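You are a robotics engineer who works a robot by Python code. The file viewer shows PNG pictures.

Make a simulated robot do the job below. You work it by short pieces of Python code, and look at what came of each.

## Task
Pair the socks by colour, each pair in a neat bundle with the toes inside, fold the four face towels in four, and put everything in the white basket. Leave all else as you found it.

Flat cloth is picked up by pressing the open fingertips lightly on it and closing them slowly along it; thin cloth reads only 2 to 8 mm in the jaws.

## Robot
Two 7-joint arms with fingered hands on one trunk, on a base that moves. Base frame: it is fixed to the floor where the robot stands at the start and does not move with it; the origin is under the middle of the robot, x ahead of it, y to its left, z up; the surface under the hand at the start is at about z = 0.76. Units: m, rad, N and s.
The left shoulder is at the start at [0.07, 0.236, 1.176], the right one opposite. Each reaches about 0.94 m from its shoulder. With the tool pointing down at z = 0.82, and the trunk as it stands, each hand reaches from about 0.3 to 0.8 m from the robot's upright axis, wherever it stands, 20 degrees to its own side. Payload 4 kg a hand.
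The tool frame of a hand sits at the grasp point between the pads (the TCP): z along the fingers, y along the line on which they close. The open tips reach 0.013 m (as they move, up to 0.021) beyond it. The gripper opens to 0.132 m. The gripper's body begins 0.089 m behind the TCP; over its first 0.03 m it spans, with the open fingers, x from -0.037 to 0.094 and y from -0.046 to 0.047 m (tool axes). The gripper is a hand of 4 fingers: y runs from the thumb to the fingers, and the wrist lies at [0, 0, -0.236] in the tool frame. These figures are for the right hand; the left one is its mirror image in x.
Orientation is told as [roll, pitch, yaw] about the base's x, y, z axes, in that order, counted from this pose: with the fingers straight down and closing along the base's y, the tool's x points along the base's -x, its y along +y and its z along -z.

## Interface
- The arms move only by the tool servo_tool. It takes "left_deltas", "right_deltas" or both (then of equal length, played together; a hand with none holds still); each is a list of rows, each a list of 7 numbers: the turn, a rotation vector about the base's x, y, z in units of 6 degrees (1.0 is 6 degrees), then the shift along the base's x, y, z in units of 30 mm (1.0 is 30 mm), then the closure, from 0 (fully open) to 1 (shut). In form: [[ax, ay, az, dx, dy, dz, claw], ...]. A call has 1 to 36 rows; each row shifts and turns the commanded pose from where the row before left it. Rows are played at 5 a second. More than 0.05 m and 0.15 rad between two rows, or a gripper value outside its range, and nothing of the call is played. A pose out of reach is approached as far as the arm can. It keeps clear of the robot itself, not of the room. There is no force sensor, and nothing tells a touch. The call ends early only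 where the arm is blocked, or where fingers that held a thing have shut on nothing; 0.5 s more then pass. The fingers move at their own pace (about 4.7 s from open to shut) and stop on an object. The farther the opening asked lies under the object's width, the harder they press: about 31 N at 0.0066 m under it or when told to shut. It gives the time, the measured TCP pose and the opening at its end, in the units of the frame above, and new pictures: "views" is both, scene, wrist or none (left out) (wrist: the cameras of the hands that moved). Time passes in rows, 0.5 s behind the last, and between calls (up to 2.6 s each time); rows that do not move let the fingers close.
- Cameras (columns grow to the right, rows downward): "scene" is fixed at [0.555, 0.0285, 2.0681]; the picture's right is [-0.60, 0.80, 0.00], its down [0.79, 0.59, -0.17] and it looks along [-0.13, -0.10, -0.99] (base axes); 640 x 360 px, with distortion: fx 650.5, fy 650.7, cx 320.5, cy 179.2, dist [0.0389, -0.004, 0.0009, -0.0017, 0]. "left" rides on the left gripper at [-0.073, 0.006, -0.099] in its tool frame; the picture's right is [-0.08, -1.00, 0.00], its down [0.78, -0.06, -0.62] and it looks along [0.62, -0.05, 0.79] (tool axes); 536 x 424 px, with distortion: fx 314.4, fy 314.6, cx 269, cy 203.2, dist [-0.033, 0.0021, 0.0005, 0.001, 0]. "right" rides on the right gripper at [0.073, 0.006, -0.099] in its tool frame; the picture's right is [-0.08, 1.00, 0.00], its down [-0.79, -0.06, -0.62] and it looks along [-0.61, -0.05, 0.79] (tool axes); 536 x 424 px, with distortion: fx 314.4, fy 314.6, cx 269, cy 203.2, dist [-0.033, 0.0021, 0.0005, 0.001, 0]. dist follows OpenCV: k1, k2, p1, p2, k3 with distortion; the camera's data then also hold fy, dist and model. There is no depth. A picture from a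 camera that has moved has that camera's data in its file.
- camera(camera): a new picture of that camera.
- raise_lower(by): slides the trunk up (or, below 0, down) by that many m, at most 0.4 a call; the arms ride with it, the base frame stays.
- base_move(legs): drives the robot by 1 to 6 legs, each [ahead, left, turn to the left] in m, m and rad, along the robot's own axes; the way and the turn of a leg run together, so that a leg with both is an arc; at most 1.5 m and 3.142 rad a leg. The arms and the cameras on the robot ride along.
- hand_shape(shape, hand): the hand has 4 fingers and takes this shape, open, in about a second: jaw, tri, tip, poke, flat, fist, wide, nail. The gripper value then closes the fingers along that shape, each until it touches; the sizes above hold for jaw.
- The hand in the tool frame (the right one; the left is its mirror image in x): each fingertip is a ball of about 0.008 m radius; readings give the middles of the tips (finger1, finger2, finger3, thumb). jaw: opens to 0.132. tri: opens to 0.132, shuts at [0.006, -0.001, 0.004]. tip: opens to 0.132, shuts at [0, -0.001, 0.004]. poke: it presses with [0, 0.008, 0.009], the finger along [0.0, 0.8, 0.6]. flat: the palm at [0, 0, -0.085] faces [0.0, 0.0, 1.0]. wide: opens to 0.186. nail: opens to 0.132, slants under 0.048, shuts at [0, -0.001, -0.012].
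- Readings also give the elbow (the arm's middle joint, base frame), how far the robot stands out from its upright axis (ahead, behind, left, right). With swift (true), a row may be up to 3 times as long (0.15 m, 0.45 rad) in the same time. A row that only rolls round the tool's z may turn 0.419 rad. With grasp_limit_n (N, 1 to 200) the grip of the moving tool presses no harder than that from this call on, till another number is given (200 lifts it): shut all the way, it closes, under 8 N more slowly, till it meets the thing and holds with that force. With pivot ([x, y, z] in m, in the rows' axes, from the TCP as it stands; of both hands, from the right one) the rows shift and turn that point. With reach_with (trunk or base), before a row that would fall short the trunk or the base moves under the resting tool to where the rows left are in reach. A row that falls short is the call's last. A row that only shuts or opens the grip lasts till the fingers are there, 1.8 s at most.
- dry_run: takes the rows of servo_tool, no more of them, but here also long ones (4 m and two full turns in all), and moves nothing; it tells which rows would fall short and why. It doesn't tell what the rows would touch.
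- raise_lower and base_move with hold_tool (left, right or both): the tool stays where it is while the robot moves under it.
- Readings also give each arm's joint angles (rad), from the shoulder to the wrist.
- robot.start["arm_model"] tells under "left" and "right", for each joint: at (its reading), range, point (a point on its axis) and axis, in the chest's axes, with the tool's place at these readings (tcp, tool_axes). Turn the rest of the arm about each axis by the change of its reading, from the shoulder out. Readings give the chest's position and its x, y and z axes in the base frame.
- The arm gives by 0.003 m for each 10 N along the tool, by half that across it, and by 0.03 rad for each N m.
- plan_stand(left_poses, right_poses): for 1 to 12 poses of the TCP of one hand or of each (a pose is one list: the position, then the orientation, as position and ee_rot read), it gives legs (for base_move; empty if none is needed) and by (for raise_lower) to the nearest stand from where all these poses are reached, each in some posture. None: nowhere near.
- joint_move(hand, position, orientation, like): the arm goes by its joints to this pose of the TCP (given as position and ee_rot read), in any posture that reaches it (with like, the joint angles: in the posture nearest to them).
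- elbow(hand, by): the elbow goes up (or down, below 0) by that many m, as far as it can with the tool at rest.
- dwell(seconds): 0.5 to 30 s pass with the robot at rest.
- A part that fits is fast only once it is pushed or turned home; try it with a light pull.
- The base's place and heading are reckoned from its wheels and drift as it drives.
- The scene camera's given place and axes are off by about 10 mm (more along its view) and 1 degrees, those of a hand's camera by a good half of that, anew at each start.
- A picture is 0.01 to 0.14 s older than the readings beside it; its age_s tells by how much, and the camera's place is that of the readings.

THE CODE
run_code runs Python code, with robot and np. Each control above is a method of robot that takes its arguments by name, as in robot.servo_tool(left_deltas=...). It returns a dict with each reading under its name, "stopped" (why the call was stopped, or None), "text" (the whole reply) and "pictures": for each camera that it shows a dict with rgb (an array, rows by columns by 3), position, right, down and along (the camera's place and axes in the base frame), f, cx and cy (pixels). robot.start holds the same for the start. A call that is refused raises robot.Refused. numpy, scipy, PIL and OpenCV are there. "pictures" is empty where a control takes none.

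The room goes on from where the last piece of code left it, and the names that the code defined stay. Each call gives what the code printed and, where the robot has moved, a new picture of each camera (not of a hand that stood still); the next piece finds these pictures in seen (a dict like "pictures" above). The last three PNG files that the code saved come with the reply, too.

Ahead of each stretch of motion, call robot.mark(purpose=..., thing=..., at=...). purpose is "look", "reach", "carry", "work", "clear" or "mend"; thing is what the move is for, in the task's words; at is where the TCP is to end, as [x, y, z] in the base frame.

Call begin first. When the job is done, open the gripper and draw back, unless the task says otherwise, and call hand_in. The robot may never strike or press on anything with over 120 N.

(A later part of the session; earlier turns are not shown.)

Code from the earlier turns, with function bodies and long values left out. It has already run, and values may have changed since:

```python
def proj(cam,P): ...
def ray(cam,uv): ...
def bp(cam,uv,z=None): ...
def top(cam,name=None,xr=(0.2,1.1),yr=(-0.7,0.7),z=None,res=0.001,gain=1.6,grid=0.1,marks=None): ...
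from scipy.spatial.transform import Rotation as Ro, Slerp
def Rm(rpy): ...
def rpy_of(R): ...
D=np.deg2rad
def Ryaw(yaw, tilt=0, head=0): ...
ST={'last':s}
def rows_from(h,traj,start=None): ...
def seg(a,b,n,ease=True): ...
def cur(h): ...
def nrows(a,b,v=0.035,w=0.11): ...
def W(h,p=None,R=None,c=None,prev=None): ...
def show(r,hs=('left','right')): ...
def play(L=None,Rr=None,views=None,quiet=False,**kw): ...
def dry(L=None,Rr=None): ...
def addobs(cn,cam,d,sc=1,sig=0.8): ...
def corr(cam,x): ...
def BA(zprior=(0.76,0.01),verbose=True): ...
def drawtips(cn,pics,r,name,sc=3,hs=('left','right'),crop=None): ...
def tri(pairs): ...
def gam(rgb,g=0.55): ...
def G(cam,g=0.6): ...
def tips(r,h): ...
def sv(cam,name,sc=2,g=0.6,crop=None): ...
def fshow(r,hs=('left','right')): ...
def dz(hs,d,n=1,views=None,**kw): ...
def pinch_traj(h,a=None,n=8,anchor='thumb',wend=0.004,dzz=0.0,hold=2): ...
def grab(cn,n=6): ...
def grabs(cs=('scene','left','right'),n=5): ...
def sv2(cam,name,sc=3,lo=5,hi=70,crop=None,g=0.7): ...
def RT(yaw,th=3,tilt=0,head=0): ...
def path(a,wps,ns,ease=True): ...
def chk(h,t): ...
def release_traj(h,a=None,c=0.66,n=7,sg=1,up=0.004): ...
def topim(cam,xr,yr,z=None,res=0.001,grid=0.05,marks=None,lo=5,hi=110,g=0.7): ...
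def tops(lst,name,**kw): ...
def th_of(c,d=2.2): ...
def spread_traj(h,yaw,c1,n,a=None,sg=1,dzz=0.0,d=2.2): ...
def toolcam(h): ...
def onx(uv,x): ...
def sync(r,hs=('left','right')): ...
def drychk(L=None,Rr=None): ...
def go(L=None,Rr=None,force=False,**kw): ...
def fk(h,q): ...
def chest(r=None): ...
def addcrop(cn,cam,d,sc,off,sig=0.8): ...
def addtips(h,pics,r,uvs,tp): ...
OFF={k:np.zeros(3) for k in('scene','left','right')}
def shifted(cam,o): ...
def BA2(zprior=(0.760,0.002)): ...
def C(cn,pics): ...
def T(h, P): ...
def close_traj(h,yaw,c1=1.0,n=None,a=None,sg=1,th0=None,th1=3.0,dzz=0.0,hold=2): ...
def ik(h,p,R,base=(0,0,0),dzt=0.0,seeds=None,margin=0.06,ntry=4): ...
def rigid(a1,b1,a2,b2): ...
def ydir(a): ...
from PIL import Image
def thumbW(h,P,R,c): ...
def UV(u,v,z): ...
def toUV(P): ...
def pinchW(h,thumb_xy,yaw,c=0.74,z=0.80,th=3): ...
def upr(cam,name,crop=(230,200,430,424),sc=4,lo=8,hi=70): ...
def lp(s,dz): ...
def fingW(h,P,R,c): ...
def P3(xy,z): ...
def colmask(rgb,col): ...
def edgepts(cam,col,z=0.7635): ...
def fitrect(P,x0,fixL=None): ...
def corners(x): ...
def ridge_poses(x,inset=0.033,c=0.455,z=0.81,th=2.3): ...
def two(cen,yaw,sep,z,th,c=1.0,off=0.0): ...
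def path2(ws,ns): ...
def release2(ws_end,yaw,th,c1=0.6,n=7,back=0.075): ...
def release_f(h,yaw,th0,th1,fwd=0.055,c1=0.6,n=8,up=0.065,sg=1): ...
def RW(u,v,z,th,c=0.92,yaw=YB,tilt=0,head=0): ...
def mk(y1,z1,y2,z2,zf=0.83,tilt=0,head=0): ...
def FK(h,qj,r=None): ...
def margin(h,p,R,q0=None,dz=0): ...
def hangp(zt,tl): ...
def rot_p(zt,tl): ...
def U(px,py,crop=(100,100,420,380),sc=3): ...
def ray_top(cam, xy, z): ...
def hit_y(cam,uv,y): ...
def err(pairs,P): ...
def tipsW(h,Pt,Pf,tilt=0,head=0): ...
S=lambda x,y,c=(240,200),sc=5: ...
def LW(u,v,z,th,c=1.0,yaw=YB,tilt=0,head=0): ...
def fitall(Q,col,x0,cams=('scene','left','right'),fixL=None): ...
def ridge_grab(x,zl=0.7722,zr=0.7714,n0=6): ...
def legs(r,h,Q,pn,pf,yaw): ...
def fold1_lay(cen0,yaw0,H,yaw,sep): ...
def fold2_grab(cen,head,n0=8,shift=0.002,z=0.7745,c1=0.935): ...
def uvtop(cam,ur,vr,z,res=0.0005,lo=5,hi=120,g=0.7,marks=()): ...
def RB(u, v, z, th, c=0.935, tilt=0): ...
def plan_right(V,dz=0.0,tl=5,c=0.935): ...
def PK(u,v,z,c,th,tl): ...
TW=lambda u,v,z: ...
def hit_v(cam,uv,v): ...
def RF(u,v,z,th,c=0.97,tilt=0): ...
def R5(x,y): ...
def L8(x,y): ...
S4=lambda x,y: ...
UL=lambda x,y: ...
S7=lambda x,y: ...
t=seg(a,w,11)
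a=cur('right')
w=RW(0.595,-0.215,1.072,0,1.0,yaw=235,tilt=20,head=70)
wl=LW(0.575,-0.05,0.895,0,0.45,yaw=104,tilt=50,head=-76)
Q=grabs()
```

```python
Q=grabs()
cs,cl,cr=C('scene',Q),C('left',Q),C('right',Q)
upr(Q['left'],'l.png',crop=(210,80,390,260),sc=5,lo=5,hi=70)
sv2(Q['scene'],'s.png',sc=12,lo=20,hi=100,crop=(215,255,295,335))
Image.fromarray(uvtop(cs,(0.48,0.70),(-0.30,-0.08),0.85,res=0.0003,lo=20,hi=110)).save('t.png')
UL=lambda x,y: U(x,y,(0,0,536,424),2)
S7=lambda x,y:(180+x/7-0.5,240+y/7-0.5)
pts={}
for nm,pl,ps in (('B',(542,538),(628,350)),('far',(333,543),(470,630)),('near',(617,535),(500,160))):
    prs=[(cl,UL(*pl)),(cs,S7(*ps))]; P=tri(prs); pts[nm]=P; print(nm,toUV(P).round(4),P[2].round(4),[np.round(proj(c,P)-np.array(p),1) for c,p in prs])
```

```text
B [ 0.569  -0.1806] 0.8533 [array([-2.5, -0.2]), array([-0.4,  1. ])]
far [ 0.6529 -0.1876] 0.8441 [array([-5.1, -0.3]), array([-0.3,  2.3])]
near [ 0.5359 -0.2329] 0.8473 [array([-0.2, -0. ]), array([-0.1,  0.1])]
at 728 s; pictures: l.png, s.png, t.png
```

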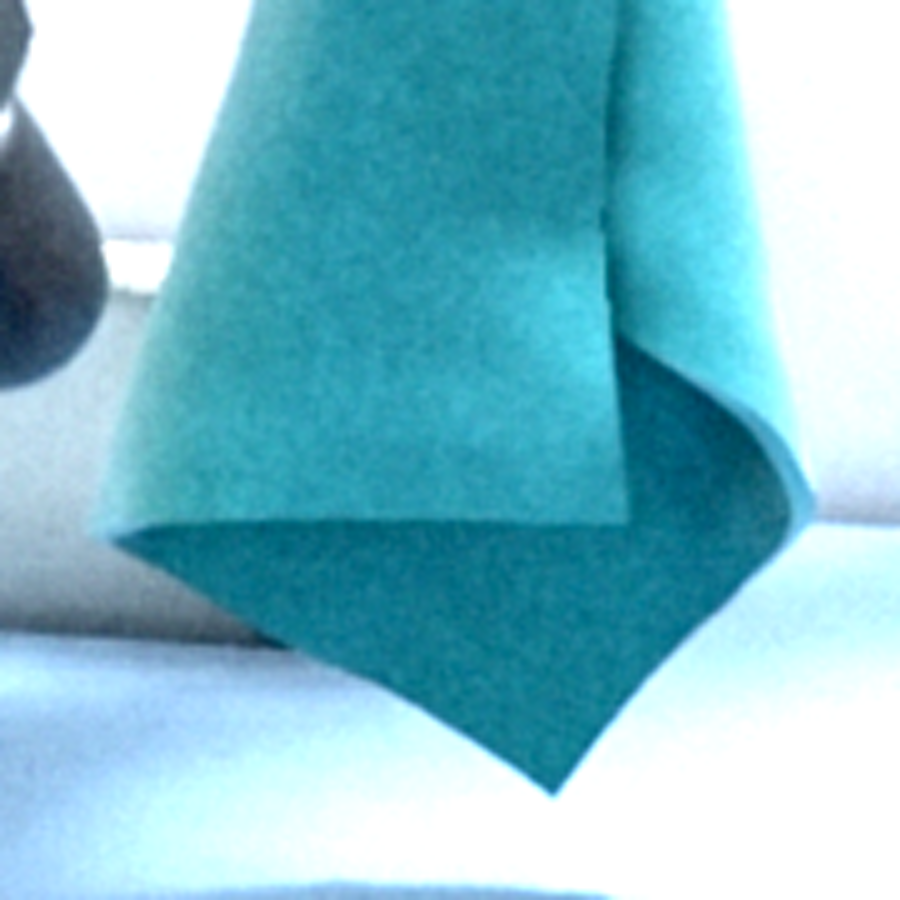

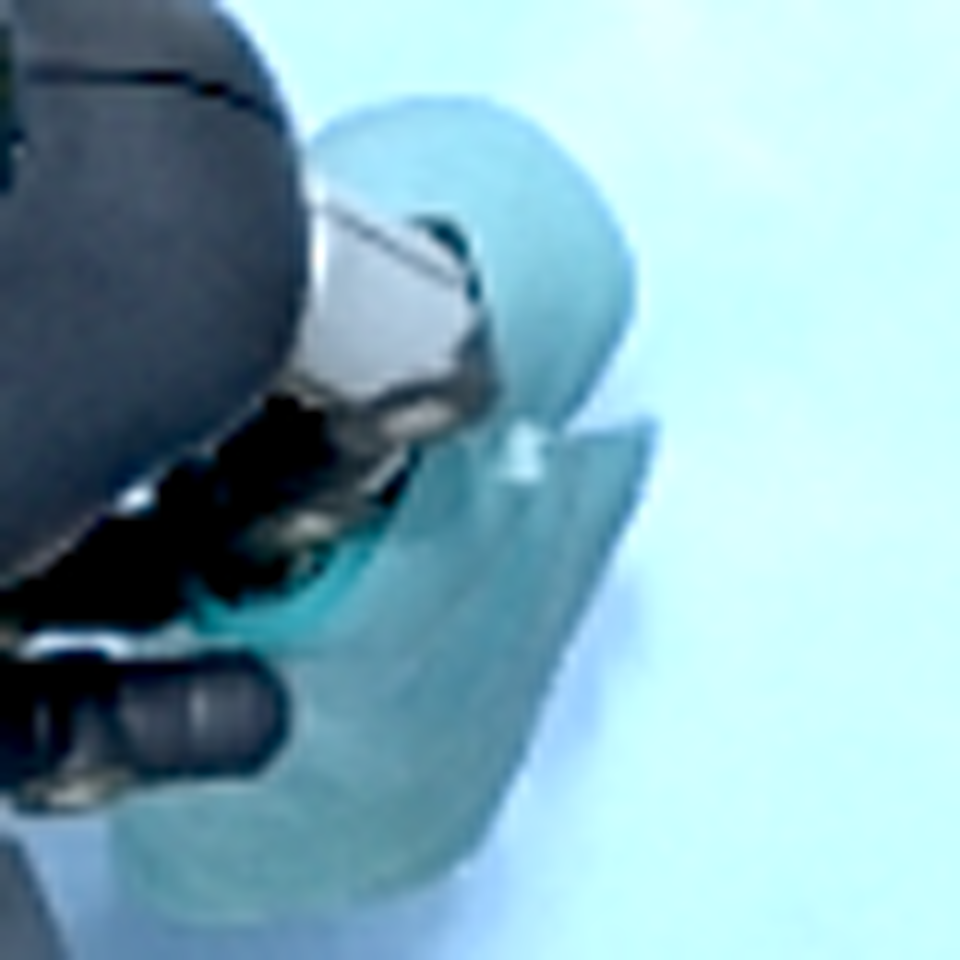

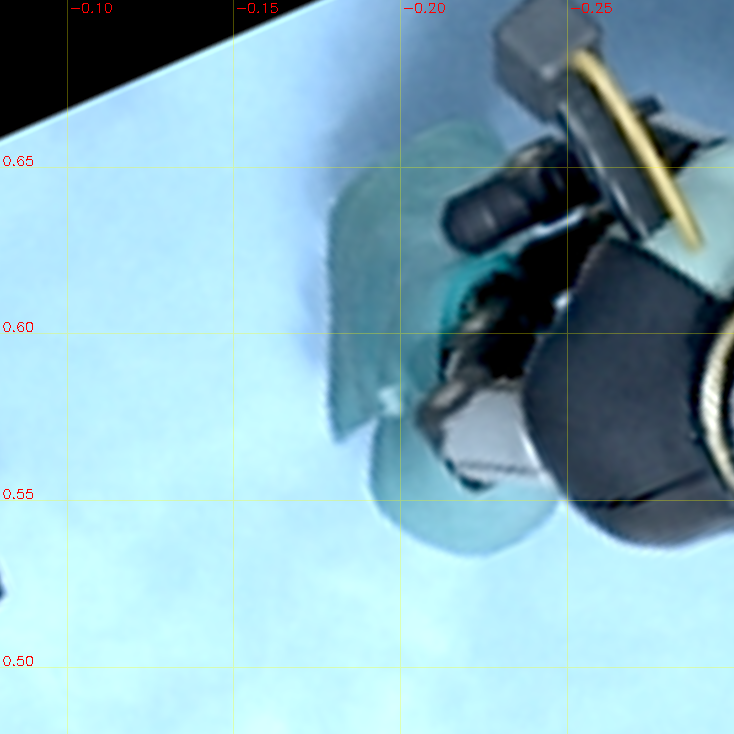

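```python
q0=ST['last']['left_joint angles']; print(q0, np.round(robot.start['arm_model']['left']['range'],2))
def mg(h,w,q0=None):
    m=margin(h,w[0],w[1],q0); return (float(m[0]),m[1].tolist(),float(m[2]))
for hd in (-30,-45,-60):
    for tilt in (60,75):
        print('thumb in',hd,tilt,mg('left',LW(0.584,-0.18,0.87,0,0.7,yaw=hd,tilt=tilt,head=hd),[1.68,0.5,-1.95,1.85,-0.7,0.1,2.0]))
        print('fing in ',hd,tilt,mg('left',LW(0.584,-0.18,0.87,0,0.7,yaw=hd+180,tilt=tilt,head=hd)))
for yaw in (-45,-60,-76):
    print('stretch',yaw,mg('left',LW(0.48,0.0,0.98,0,1,yaw=yaw,tilt=25,head=-76),[1.68,0.5,-1.95,1.85,-0.7,0.1,2.0]),mg('left',LW(0.64,0.0,0.80,-20,1,yaw=yaw,tilt=25,head=-76),[1.68,0.5,-1.95,1.85,-0.7,0.1,2.0]))
for yaw in (225,240,255):
    for tilt in (25,40):
        print('right',yaw,tilt,mg('right',RW(0.47,-0.18,0.98,0,1,yaw=yaw,tilt=tilt,head=103.5)),mg('right',RW(0.63,-0.18,0.80,-15,1,yaw=yaw,tilt=tilt,head=103.5)))
```

```text
[1.583, 0.586, -1.813, 1.873, -0.506, 0.18, -0.243] [[-1.15  2.97]
 [-0.4   2.57]
 [-2.57  2.57]
 [ 0.03  2.51]
 [-1.47  1.47]
 [-2.01  2.01]
 [-3.    3.  ]]
thumb in -30 60 (0.577, [0.66, 0.18, -1.23, 1.89, -0.12, -1.04, 2.43], 0.0)
fing in  -30 60 (0.625, [1.07, 0.22, -1.58, 1.89, -0.24, -1.0, -0.13], 0.0)
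thumb in -30 75 (0.654, [0.81, 0.25, -1.64, 1.86, 0.51, -0.78, 2.29], 0.0)
fing in  -30 75 (0.654, [0.83, 0.25, -1.66, 1.85, 0.51, -0.78, -0.84], 0.0)
thumb in -45 60 (0.563, [0.57, 0.16, -0.95, 1.84, -0.61, -0.8, 2.44], 0.0)
fing in  -45 60 (0.659, [0.94, 0.3, -1.36, 1.85, -0.43, -0.69, -0.35], 0.0)
thumb in -45 75 (0.669, [0.66, 0.34, -1.29, 1.84, -0.04, -0.49, 2.33], 0.0)
fing in  -45 75 (0.675, [1.17, 0.33, -1.89, 1.84, 0.31, -0.52, -0.41], 0.0)
thumb in -60 60 (0.565, [0.65, 0.16, -0.86, 1.71, -0.88, -0.51, 2.44], 0.0)
fing in  -60 60 (0.745, [1.19, 0.34, -1.57, 1.76, -0.4, -0.28, -0.27], 0.0)
thumb in -60 75 (0.702, [0.61, 0.3, -1.03, 1.72, -0.48, -0.21, 2.3], 0.0)
fing in  -60 75 (0.773, [1.18, 0.39, -1.79, 1.74, 0.09, -0.14, -0.4], 0.0)
stretch -45 (-0.782, [1.32, 0.35, -0.93, 2.09, -1.73, 0.01, 3.78], 0.0) (0.196, [1.35, 0.22, -1.53, 0.96, -1.27, 0.49, 2.81], 0.0)
stretch -60 (-0.52, [1.32, 0.35, -0.93, 2.09, -1.73, 0.01, 3.52], 0.0) (0.329, [1.49, 0.15, -1.82, 0.95, -1.14, 0.69, 2.67], 0.0)
stretch -76 (-0.241, [1.33, 0.36, -0.95, 2.1, -1.71, 0.02, 3.24], 0.0) (0.461, [1.6, 0.07, -2.05, 0.96, -1.0, 0.82, 2.54], 0.0)
right 225 25 (0.23, [2.04, 1.24, -1.79, 2.28, -1.24, 0.47, -2.52], 0.0) (0.2, [1.78, 0.75, -2.37, 1.43, -0.51, 0.8, -2.8], 0.0)
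right 225 40 (0.271, [2.08, 1.41, -1.95, 2.24, -1.03, 0.58, -2.65], 0.0) (0.227, [1.64, 0.81, -2.34, 1.32, -0.25, 1.01, -2.77], 0.0)
right 240 25 (0.227, [2.16, 1.23, -1.92, 2.29, -1.19, 0.48, -2.77], 0.0) (0.041, [1.84, 0.65, -2.52, 1.4, -0.39, 0.88, -2.96], 0.0)
right 240 40 (0.111, [2.52, 1.35, -2.45, 2.25, -0.9, 0.6, -2.89], 0.0) (0.08, [1.71, 0.73, -2.49, 1.29, -0.12, 1.06, -2.92], 0.0)
right 255 25 (0.014, [2.65, 1.08, -2.55, 2.3, -0.87, 0.53, -2.99], 0.0) (-0.103, [1.89, 0.55, -2.67, 1.39, -0.25, 0.92, -3.1], 0.0)
right 255 40 (-0.128, [2.71, 1.28, -2.69, 2.25, -0.78, 0.62, -3.13], 0.0) (-0.058, [1.76, 0.65, -2.62, 1.28, 0.02, 1.08, -3.06], 0.0)
at 728 s; pictures: none, as the robot has not moved
```

```python
hd=-37.0
def LP(u,v,z,c,tilt=70,hd=hd): return fingW('left',UV(u,v,z),RT(hd+180,0,tilt,hd),c)
w=[LP(0.545,-0.150,0.846,0.66,66),LP(0.582,-0.195,0.841,0.68),LP(0.583,-0.194,0.871,0.68)]
t=path(cur('left'),w,[8,5,4])+[w[-1]]
robot.mark(purpose='reach',thing='teal face towel corner',at=[float(x) for x in w[-1][0]])
r=go(t,None)
Q=grabs(('scene','left'))
upr(Q['left'],'l.png',crop=(100,40,460,340),sc=3,lo=5,hi=70)
sv2(Q['scene'],'s.png',sc=9,lo=20,hi=100,crop=(215,235,325,335))
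```

```text
left pos [0.6205, -0.0288, 0.872] err [-0.0005 -0.0019  0.0008] rot [ -1.   69.6 142. ] w 0.0428 elb [0.354, 0.4461, 1.0301]
t 731.5 stopped None chest [0.0641, 0.0513, 1.1712]
left tips(tool mm) [[29.0, 4.5], [29.5, 5.0], [28.8, 5.1], [-31.2, 2.3]] tipz [0.8413 0.8623 0.8837 0.864 ]
at 732 s; pictures: scene, left, l.png, s.png
```

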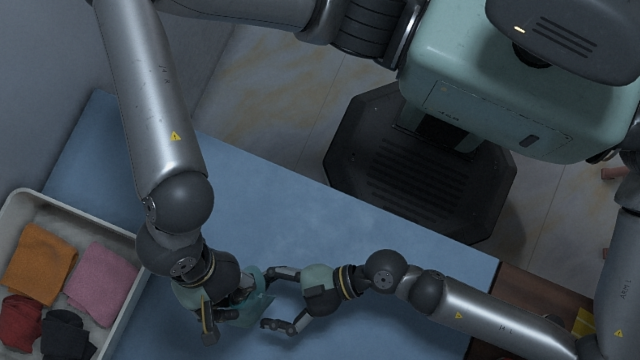

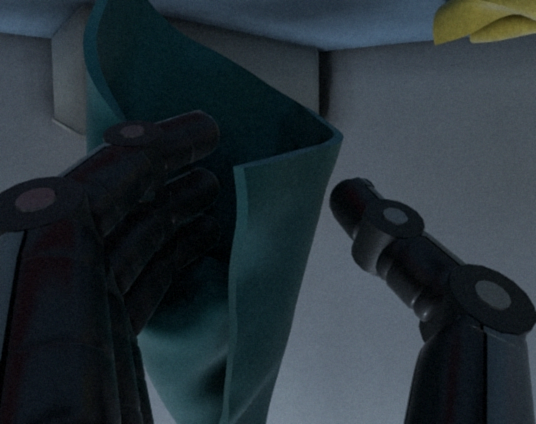

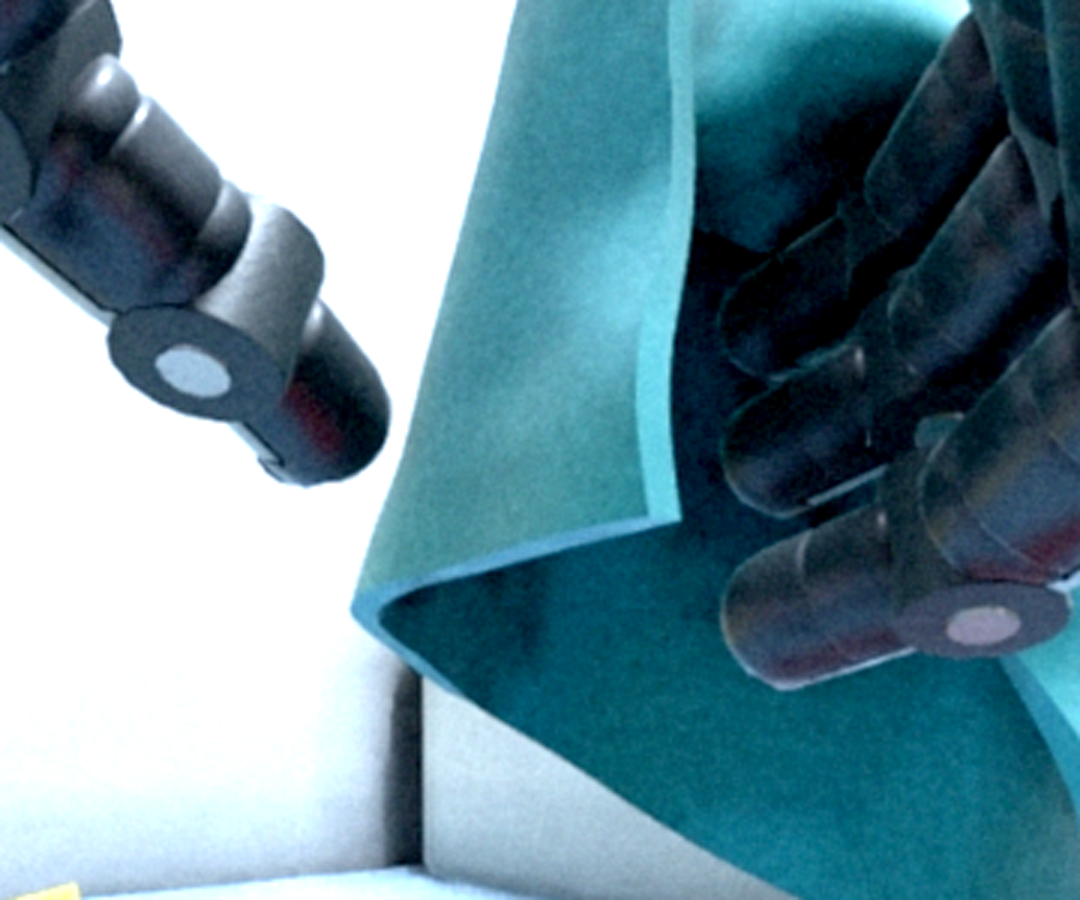

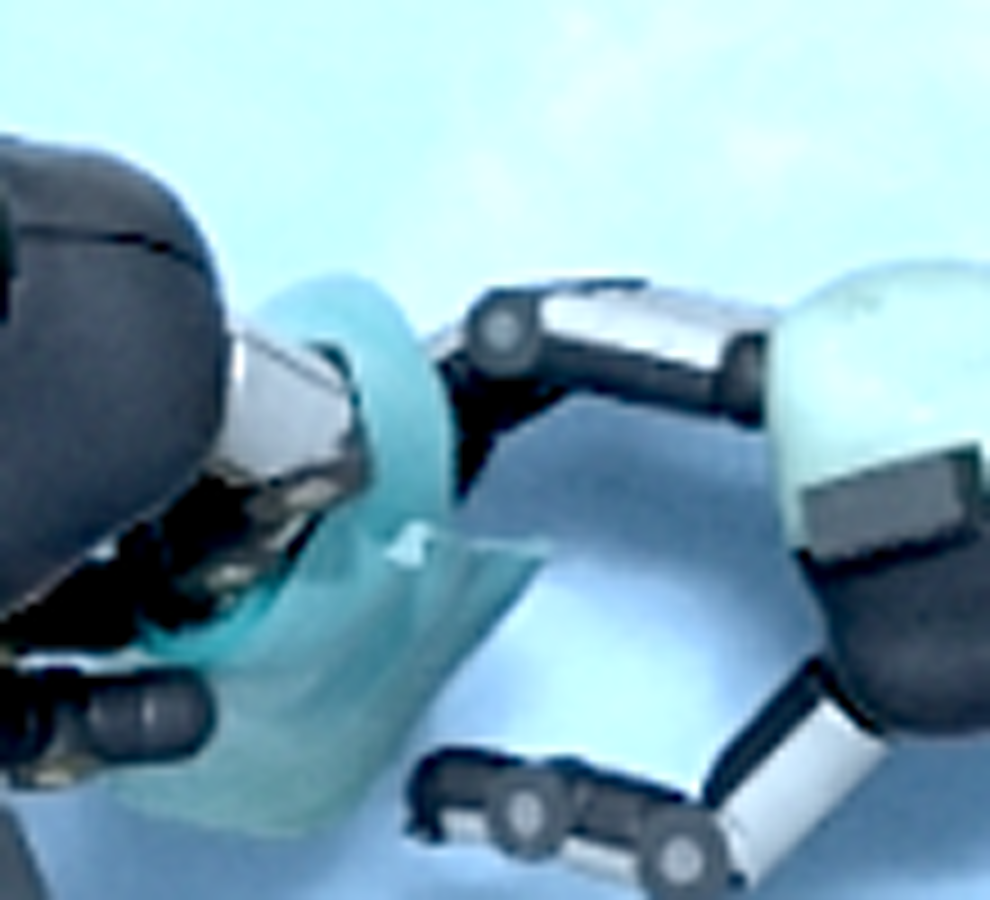

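```python
cs,cl=C('scene',Q),C('left',Q)
prs=[(cl,U(668,520,(100,40,460,340),3)),(cs,(215+548/9-0.5,235+546/9-0.5))]
B=tri(prs); print(toUV(B),B[2],[np.round(proj(c,B)-np.array(p),1) for c,p in prs])
R=Rm(r['left_ee_rot']); p=np.array(r['left_position'])+OFF['left']; print('B in tool',(R.T@(B-p)).round(4))
prs=[(cl,U(355,605,(100,40,460,340),3)),(cs,(215+310/9-0.5,235+832/9-0.5))]
F=tri(prs); print(toUV(F),F[2],'tool',(R.T@(F-p)).round(4))
```

```text
[ 0.57368236 -0.16466627] 0.8534283269731011 [array([-8.3, -0.3]), array([0.2, 1.3])]
B in tool [-0.0264  0.0158 -0.0175]
[ 0.64478226 -0.18403435] 0.8494110666417128 tool [-0.0094 -0.0268  0.0403]
at 732 s; pictures: none, as the robot has not moved
```

```python
a=cur('left')
g=(a[0]+a[1][:,2]*0.006+np.array([0,0,-0.004])+a[1][:,1]*0.002,a[1],0.80)
e=(g[0],g[1],1.0)
t=seg(a,g,3,False)+seg(g,e,5,False)+[e,e]
robot.mark(purpose='reach',thing='teal face towel corner',at=[float(x) for x in e[0]])
r=go(t,None)
Q=grabs(('scene','left'))
upr(Q['left'],'l.png',crop=(100,40,460,340),sc=3,lo=5,hi=70)
sv2(Q['scene'],'s.png',sc=9,lo=20,hi=100,crop=(215,235,325,335))
```

```text
left pos [0.6238, -0.034, 0.8664] err [-0.0005 -0.0021  0.0012] rot [ -0.9  69.6 142.1] w 0.0092 elb [0.3561, 0.4389, 1.027]
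t 735.0 stopped None chest [0.0641, 0.0512, 1.1712]
left tips(tool mm) [[7.1, 3.1], [12.3, 5.3], [7.4, 3.1], [-8.1, 0.0]] tipz [0.8356 0.8567 0.8785 0.8581]
at 742 s; pictures: scene, left, l.png, s.png
```

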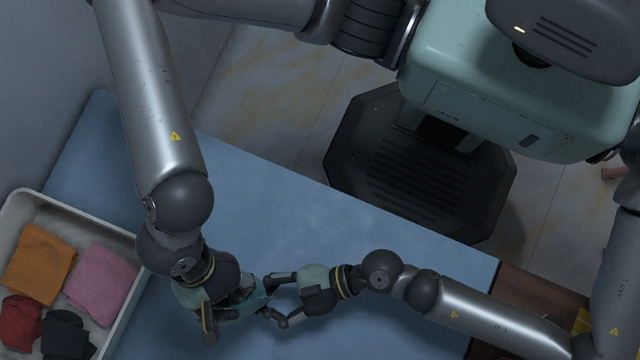

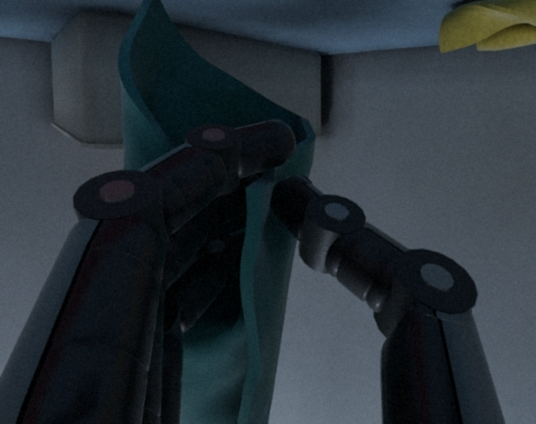

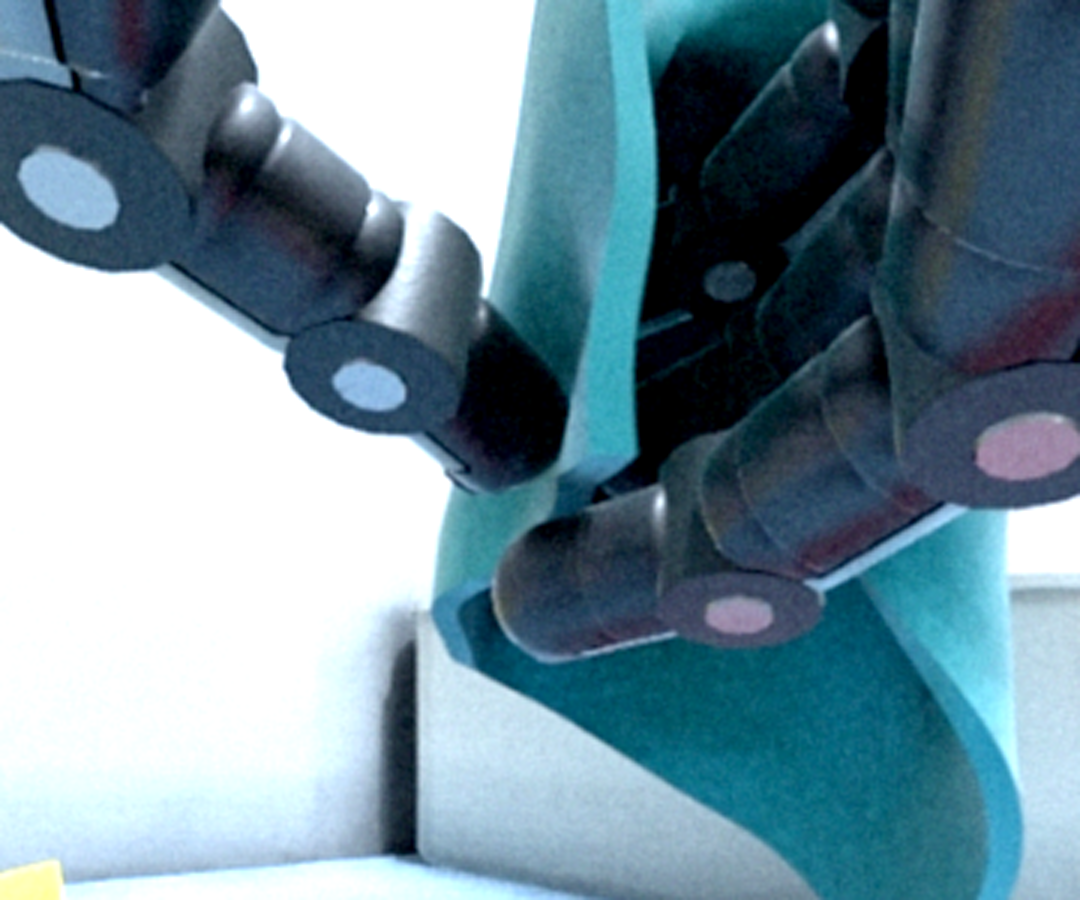

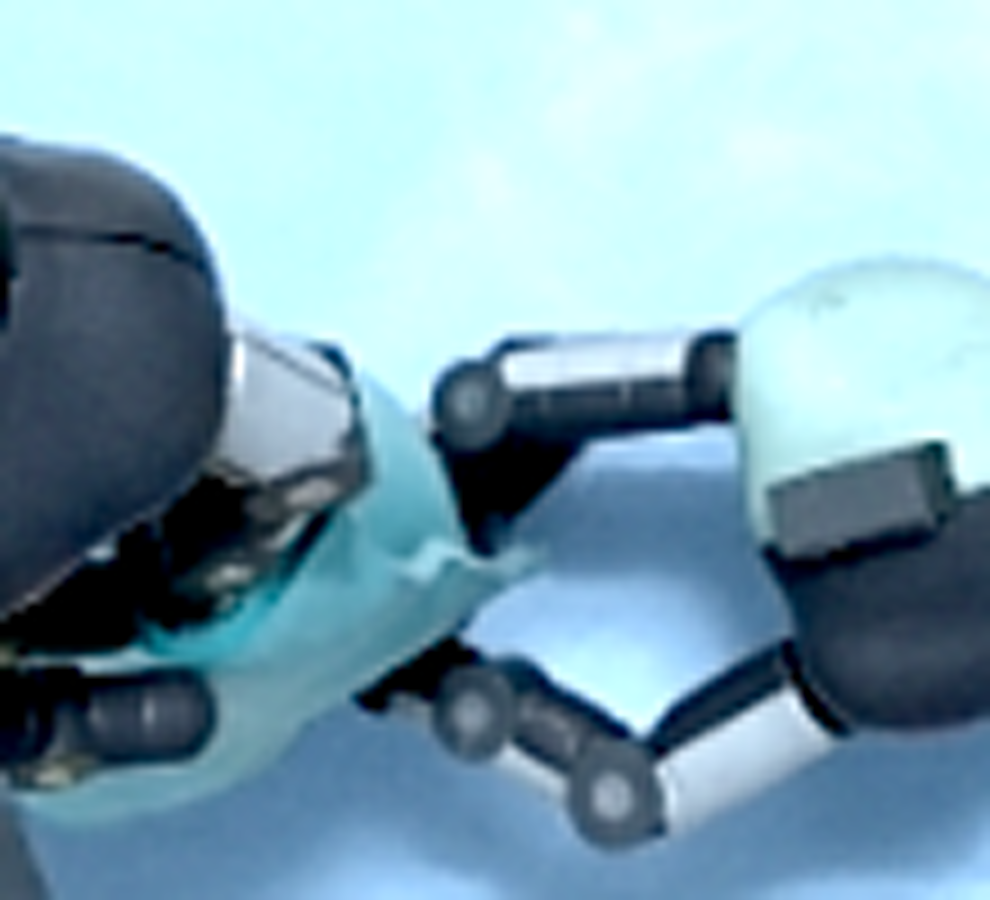

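```python
def swing(aL,aR,bL,bR,n,sep0=None):
    """both hands from a to b with the line between them turning at even length"""
    d0=aL[0]-aR[0]; d1=bL[0]-bR[0]; m0=(aL[0]+aR[0])/2; m1=(bL[0]+bR[0])/2
    l0,l1=np.linalg.norm(d0),np.linalg.norm(d1); ax=np.cross(d0,d1); ang=np.arctan2(np.linalg.norm(ax),d0@d1); ax/=np.linalg.norm(ax)
    sL,sR=seg(aL,bL,n),seg(aR,bR,n); L=[];R_=[]
    for i in range(1,n+1):
        f=i/n; f=0.5*f+0.5*(0.5-0.5*np.cos(np.pi*f))
        d=Ro.from_rotvec(ax*ang*f).apply(d0/l0)*(l0+(l1-l0)*f-0.012*np.sin(np.pi*f)); m=m0+(m1-m0)*f
        L.append((m+d/2,sL[i-1][1],sL[i-1][2])); R_.append((m-d/2,sR[i-1][1],sR[i-1][2]))
    return L,R_
def hang(u,v,z,th,psi=90,sep=0.196,dzr=-0.018,tl=22,tr=38,yr=232,c=1.0):
    cen=UV(u,v,z); e=np.array([np.cos(D(psi)),np.sin(D(psi)),0])
    pl=T('left',cen+e*sep/2); pr=T('right',cen-e*sep/2+np.array([0,0,dzr]))
    ax=Ro.from_rotvec(e*D(th)).as_matrix()   # th>0: wrists lead toward psi-90
    return {'left':(pl,ax@RT(psi,0,tl,psi+180),c),'right':(pr,ax@RT(yr,0,tr,psi),c)}
h0=hang(0.485,-0.085,0.995,0)
print(hang(0.485,-0.085,0.995,20)['left'][1][:,2].round(2))
L,R_=swing(cur('left'),cur('right'),h0['left'],h0['right'],16)
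print(dry(L,R_)['text'][:200])
for u,v,z,th,yr,dz in ((0.51,-0.09,0.945,6,232,-0.016),(0.55,-0.10,0.893,12,230,-0.012),(0.59,-0.11,0.84,20,228,-0.006),(0.63,-0.12,0.80,25,225,0)):
    h=hang(u,v,z,th,yr=yr,dzr=dz); print(mg('left',h['left']),mg('right',h['right']))
```

```text
[-0.32 -0.37 -0.87]
every row is in reach
left fingertips at the last pose, as now bent (base frame): [[0.483, 0.147, 0.985], [0.474, 0.125, 0.991], [0.483, 0.105, 1.003], [0.493, 0.126, 0.994]]
right fingertips at the l
(0.6, [2.02, 0.36, -1.97, 1.82, -0.87, 0.55, -0.19], 0.0) (0.197, [2.31, 1.36, -2.37, 2.23, -0.85, 0.44, -2.8], 0.0)
(0.551, [1.88, 0.22, -2.02, 1.52, -0.92, 0.67, -0.34], 0.0) (0.19, [2.1, 1.19, -2.38, 1.99, -0.71, 0.55, -2.81], 0.0)
(0.387, [1.75, -0.01, -2.18, 1.06, -0.95, 0.94, -0.51], 0.0) (0.219, [1.89, 1.01, -2.35, 1.69, -0.62, 0.74, -2.78], 0.0)
(-0.02, [1.59, -0.26, -2.59, 0.58, -0.59, 1.38, -0.32], 0.0) (0.248, [1.73, 0.84, -2.32, 1.39, -0.6, 0.93, -2.75], 0.0)
at 746 s; pictures: scene
```

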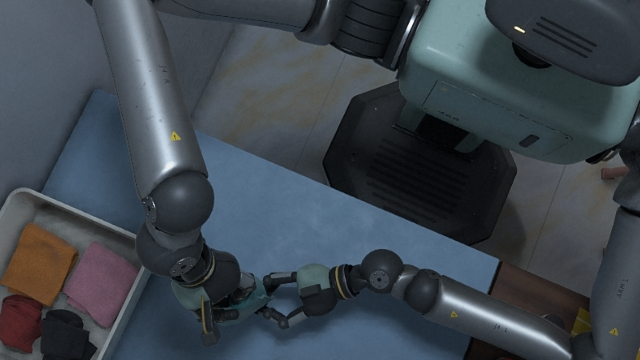

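```python
h0=hang(0.48,-0.085,0.995,0,psi=94)
L,R_=swing(cur('left'),cur('right'),h0['left'],h0['right'],16)
robot.mark(purpose='work',thing='teal face towel',at=[float(x) for x in h0['left'][0]])
r=go(L,R_)
Q=grabs()
sv2(Q['left'],'l.png',sc=2,lo=5,hi=90)
sv2(Q['right'],'r.png',sc=2,lo=5,hi=90)
sv2(Q['scene'],'s.png',sc=5,lo=15,hi=120,crop=(200,200,420,360))
```

```text
left pos [0.4745, 0.125, 0.9963] err [-0.0003 -0.0022  0.0015] rot [ 0.  21.7 93.9] w 0.0027 elb [0.332, 0.5, 1.2858]
right pos [0.4956, -0.0597, 0.9792] err [0.0025 0.0032 0.0018] rot [ -28.7   26.9 -134.9] w 0.0 elb [0.3229, -0.4782, 1.207]
t 750.6 stopped None chest [0.0635, 0.0511, 1.1709]
left tips(tool mm) [[3.0, 2.1], [12.7, 6.7], [3.5, 2.3], [-6.4, 0.7]] tipz [0.9779 0.9817 0.9947 0.9878]
right tips(tool mm) [[1.0, 4.6], [9.9, 6.5], [-0.6, 3.9], [-5.5, 4.2]] tipz [0.9775 0.962  0.9576 0.9702]
at 760 s; pictures: scene, right, left, l.png, r.png, s.png
```

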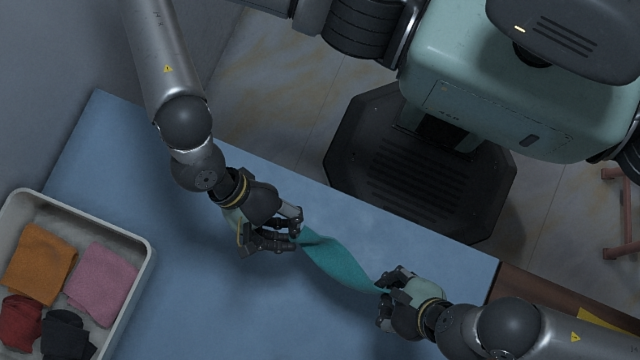

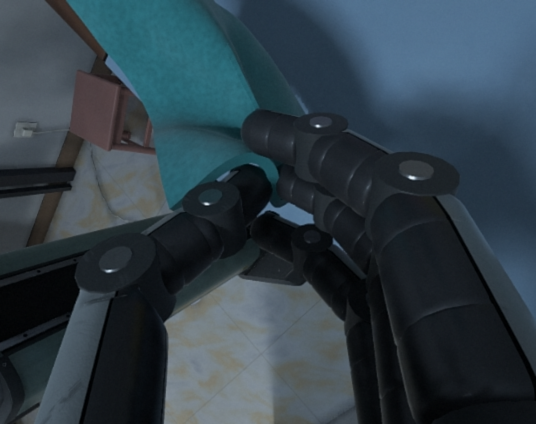

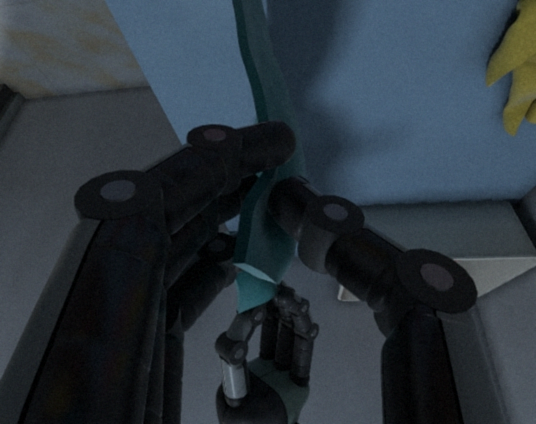

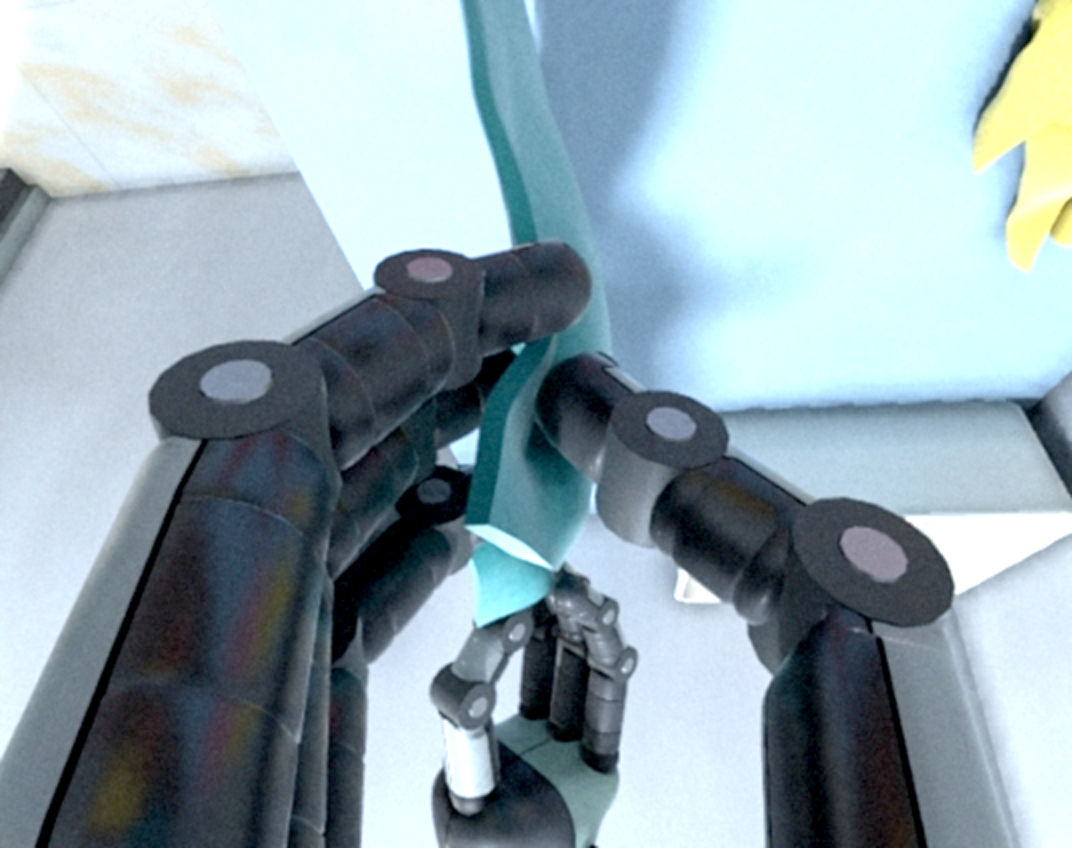

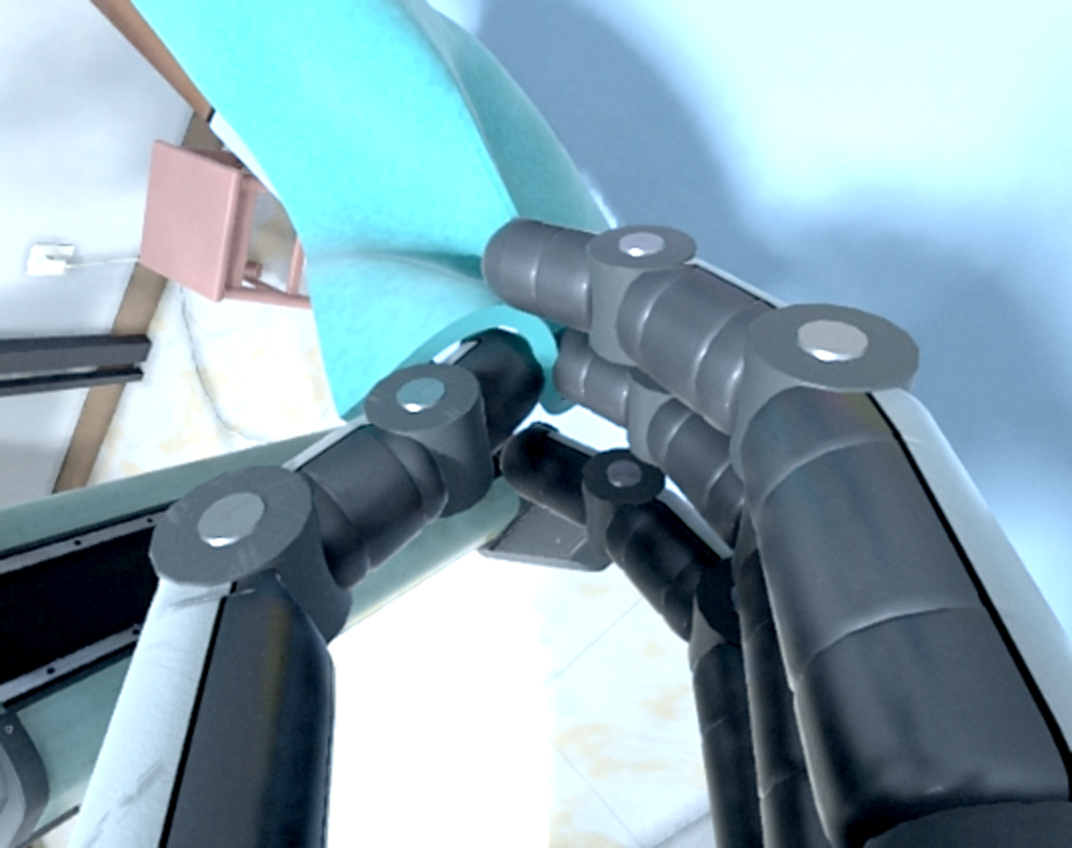

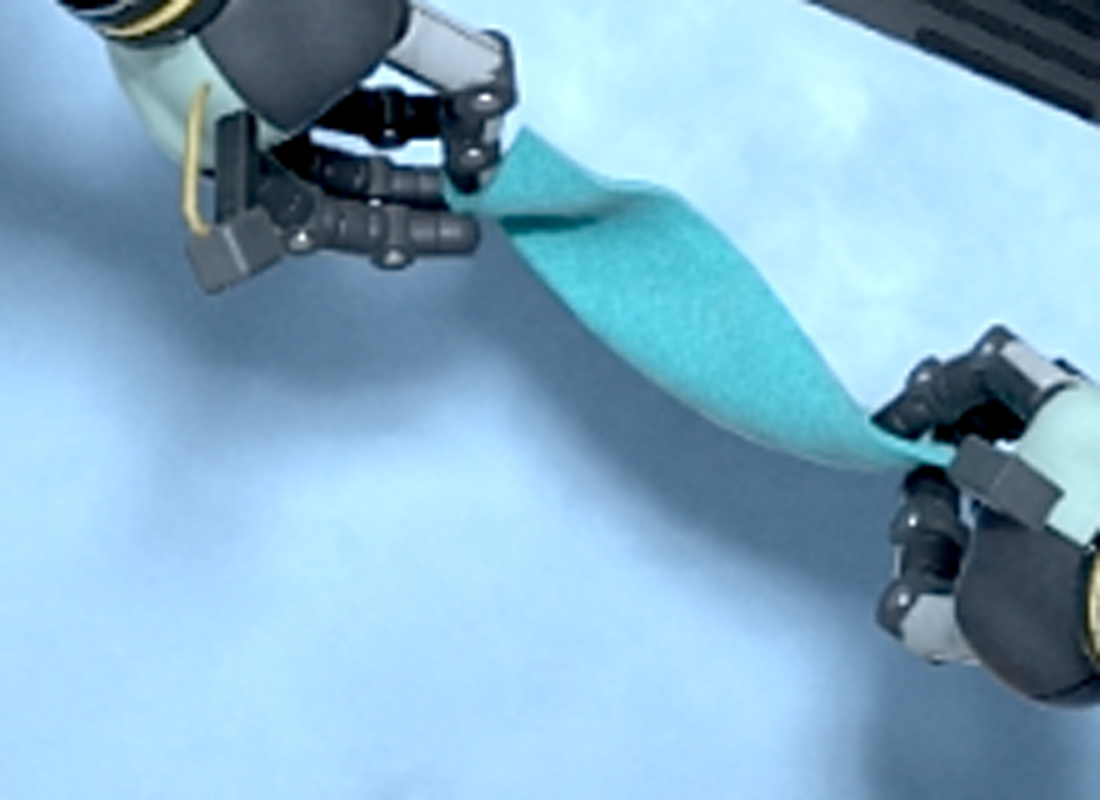

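```python
hs=[hang(0.58,-0.10,1.0,0,psi=94,sep=0.201),hang(0.635,-0.11,0.985,0,psi=94,sep=0.201),hang(0.617,-0.107,0.945,-5,psi=94,sep=0.201,dzr=-0.016),
    hang(0.572,-0.10,0.893,-10,psi=94,sep=0.201,dzr=-0.012),hang(0.522,-0.092,0.84,-16,psi=94,sep=0.201,dzr=-0.008),hang(0.472,-0.084,0.803,-20,psi=94,sep=0.201,dzr=0)]
L,R_=path2(hs,[5,4,3,4,4,5])
print(dry(L,R_)['text'][:400])
for h in ('left','right'):
    w=hs[-1][h]; print(h,[(w[0]+w[1]@np.array(t))[2].round(4) for t in r[h+'_fingertips']], 'cam',(w[0]+w[1]@np.array([0.094 if h=='right' else -0.094,0,-0.089]))[2].round(3))
```

```text
right hand would fall short: row 17, 18, 19, 20, 21, 22, 23, 24 (row 17: joint 3, 7 at its end (1 is at the shoulder); short by 0.009 m and 0.017 rad; another posture of the arm reaches the last pose; with reach_with the robot looks for a place from which the rows are in reach)
left fingertips at the last pose, as now bent (base frame): [[0.466, 0.148, 0.793], [0.456, 0.124, 0.794], [0.463, 0.105,
left [np.float64(0.792), np.float64(0.7923), np.float64(0.8077), np.float64(0.8045)] cam 0.847
right [np.float64(0.8149), np.float64(0.7974), np.float64(0.7847), np.float64(0.8009)] cam 0.931
at 764 s; pictures: scene
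```

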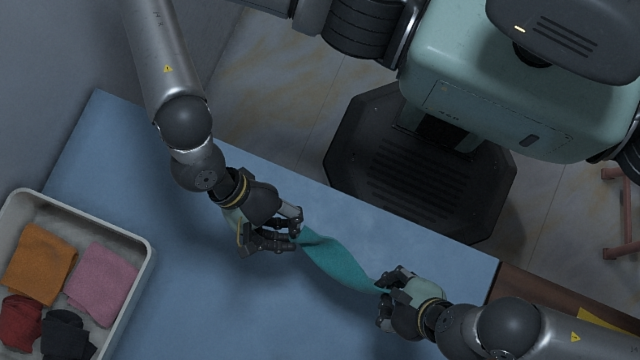

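```python
def layset(y1,tr1,thr):
    out=[]
    for (u,v,z,th,dz),f in zip(((0.58,-0.10,1.0,0,-0.018),(0.635,-0.11,0.985,0,-0.018),(0.617,-0.107,0.945,-5,-0.016),(0.572,-0.10,0.893,-10,-0.012),(0.522,-0.092,0.84,-16,-0.008),(0.472,-0.084,0.802,-20,0)),(0,0.1,0.3,0.6,0.85,1)):
        a=hang(u,v,z,th,psi=94,sep=0.201,dzr=dz); b=hang(u,v,z,th*thr,psi=94,sep=0.201,dzr=dz,yr=232+(y1-232)*f,tr=38+(tr1-38)*f)
        out.append({'left':a['left'],'right':b['right']})
    return out
for y1,tr1,thr in ((222,30,0.7),(215,30,0.8),(215,25,1),(205,30,1)):
    hs=layset(y1,tr1,thr); L,R_=path2(hs,[5,4,3,4,4,5]); print(y1,tr1,thr,dry(L,R_)['text'][:150].replace('\n',' '),mg('right',hs[-1]['right']))
```

```text
222 30 0.7 every row is in reach left fingertips at the last pose, as now bent (base frame): [[0.466, 0.148, 0.792], [0.456, 0.124, 0.793], [0.463, 0.105, 0.808] (0.045, [2.01, 1.39, -2.52, 2.4, -0.56, -0.21, -2.96], 0.0)
215 30 0.8 every row is in reach left fingertips at the last pose, as now bent (base frame): [[0.466, 0.148, 0.792], [0.456, 0.124, 0.793], [0.463, 0.105, 0.808] (0.099, [1.87, 1.44, -2.38, 2.41, -0.58, -0.25, -2.88], 0.0)
215 25 1 every row is in reach left fingertips at the last pose, as now bent (base frame): [[0.466, 0.148, 0.792], [0.456, 0.124, 0.793], [0.463, 0.105, 0.808] (0.04, [1.86, 1.39, -2.37, 2.47, -0.59, -0.43, -2.84], 0.0)
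205 30 1 every row is in reach left fingertips at the last pose, as now bent (base frame): [[0.466, 0.148, 0.792], [0.456, 0.124, 0.793], [0.463, 0.105, 0.808] (0.071, [1.89, 1.47, -2.44, 2.44, -0.51, -0.32, -2.79], 0.0)
at 770 s; pictures: scene
```

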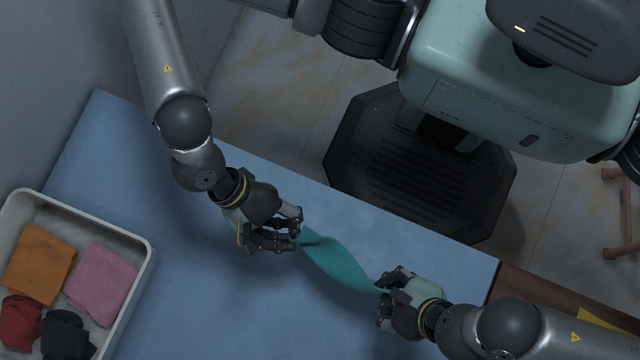

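```python
hs=layset(220,32,0.7); L,R_=path2(hs,[5,4,3,4,4,5])
robot.mark(purpose='work',thing='teal face towel',at=[float(x) for x in hs[-1]['left'][0]])
r=go(L,R_)
Q=grabs()
sv2(Q['left'],'l.png',sc=2,lo=5,hi=90)
sv2(Q['right'],'r.png',sc=2,lo=5,hi=90)
sv2(Q['scene'],'s.png',sc=5,lo=15,hi=120,crop=(200,200,420,360))
```

```text
left pos [0.4662, 0.1266, 0.8036] err [-0.0004 -0.0022  0.0018] rot [-21.   20.2  86.3] w 0.0027 elb [0.3499, 0.508, 1.171]
right pos [0.4877, -0.0632, 0.8047] err [0.0024 0.0031 0.0023] rot [ -19.3   29.7 -141. ] w 0.0 elb [0.3301, -0.477, 1.1639]
t 776.6 stopped None chest [0.0632, 0.0512, 1.1712]
left tips(tool mm) [[3.0, 2.1], [12.7, 6.7], [3.5, 2.3], [-6.4, 0.7]] tipz [0.7849 0.7851 0.8003 0.7972]
right tips(tool mm) [[1.0, 4.6], [10.1, 7.8], [-0.6, 3.9], [-5.5, 4.2]] tipz [0.804  0.7874 0.7818 0.7948]
at 777 s; pictures: scene, right, left, l.png, r.png, s.png
```

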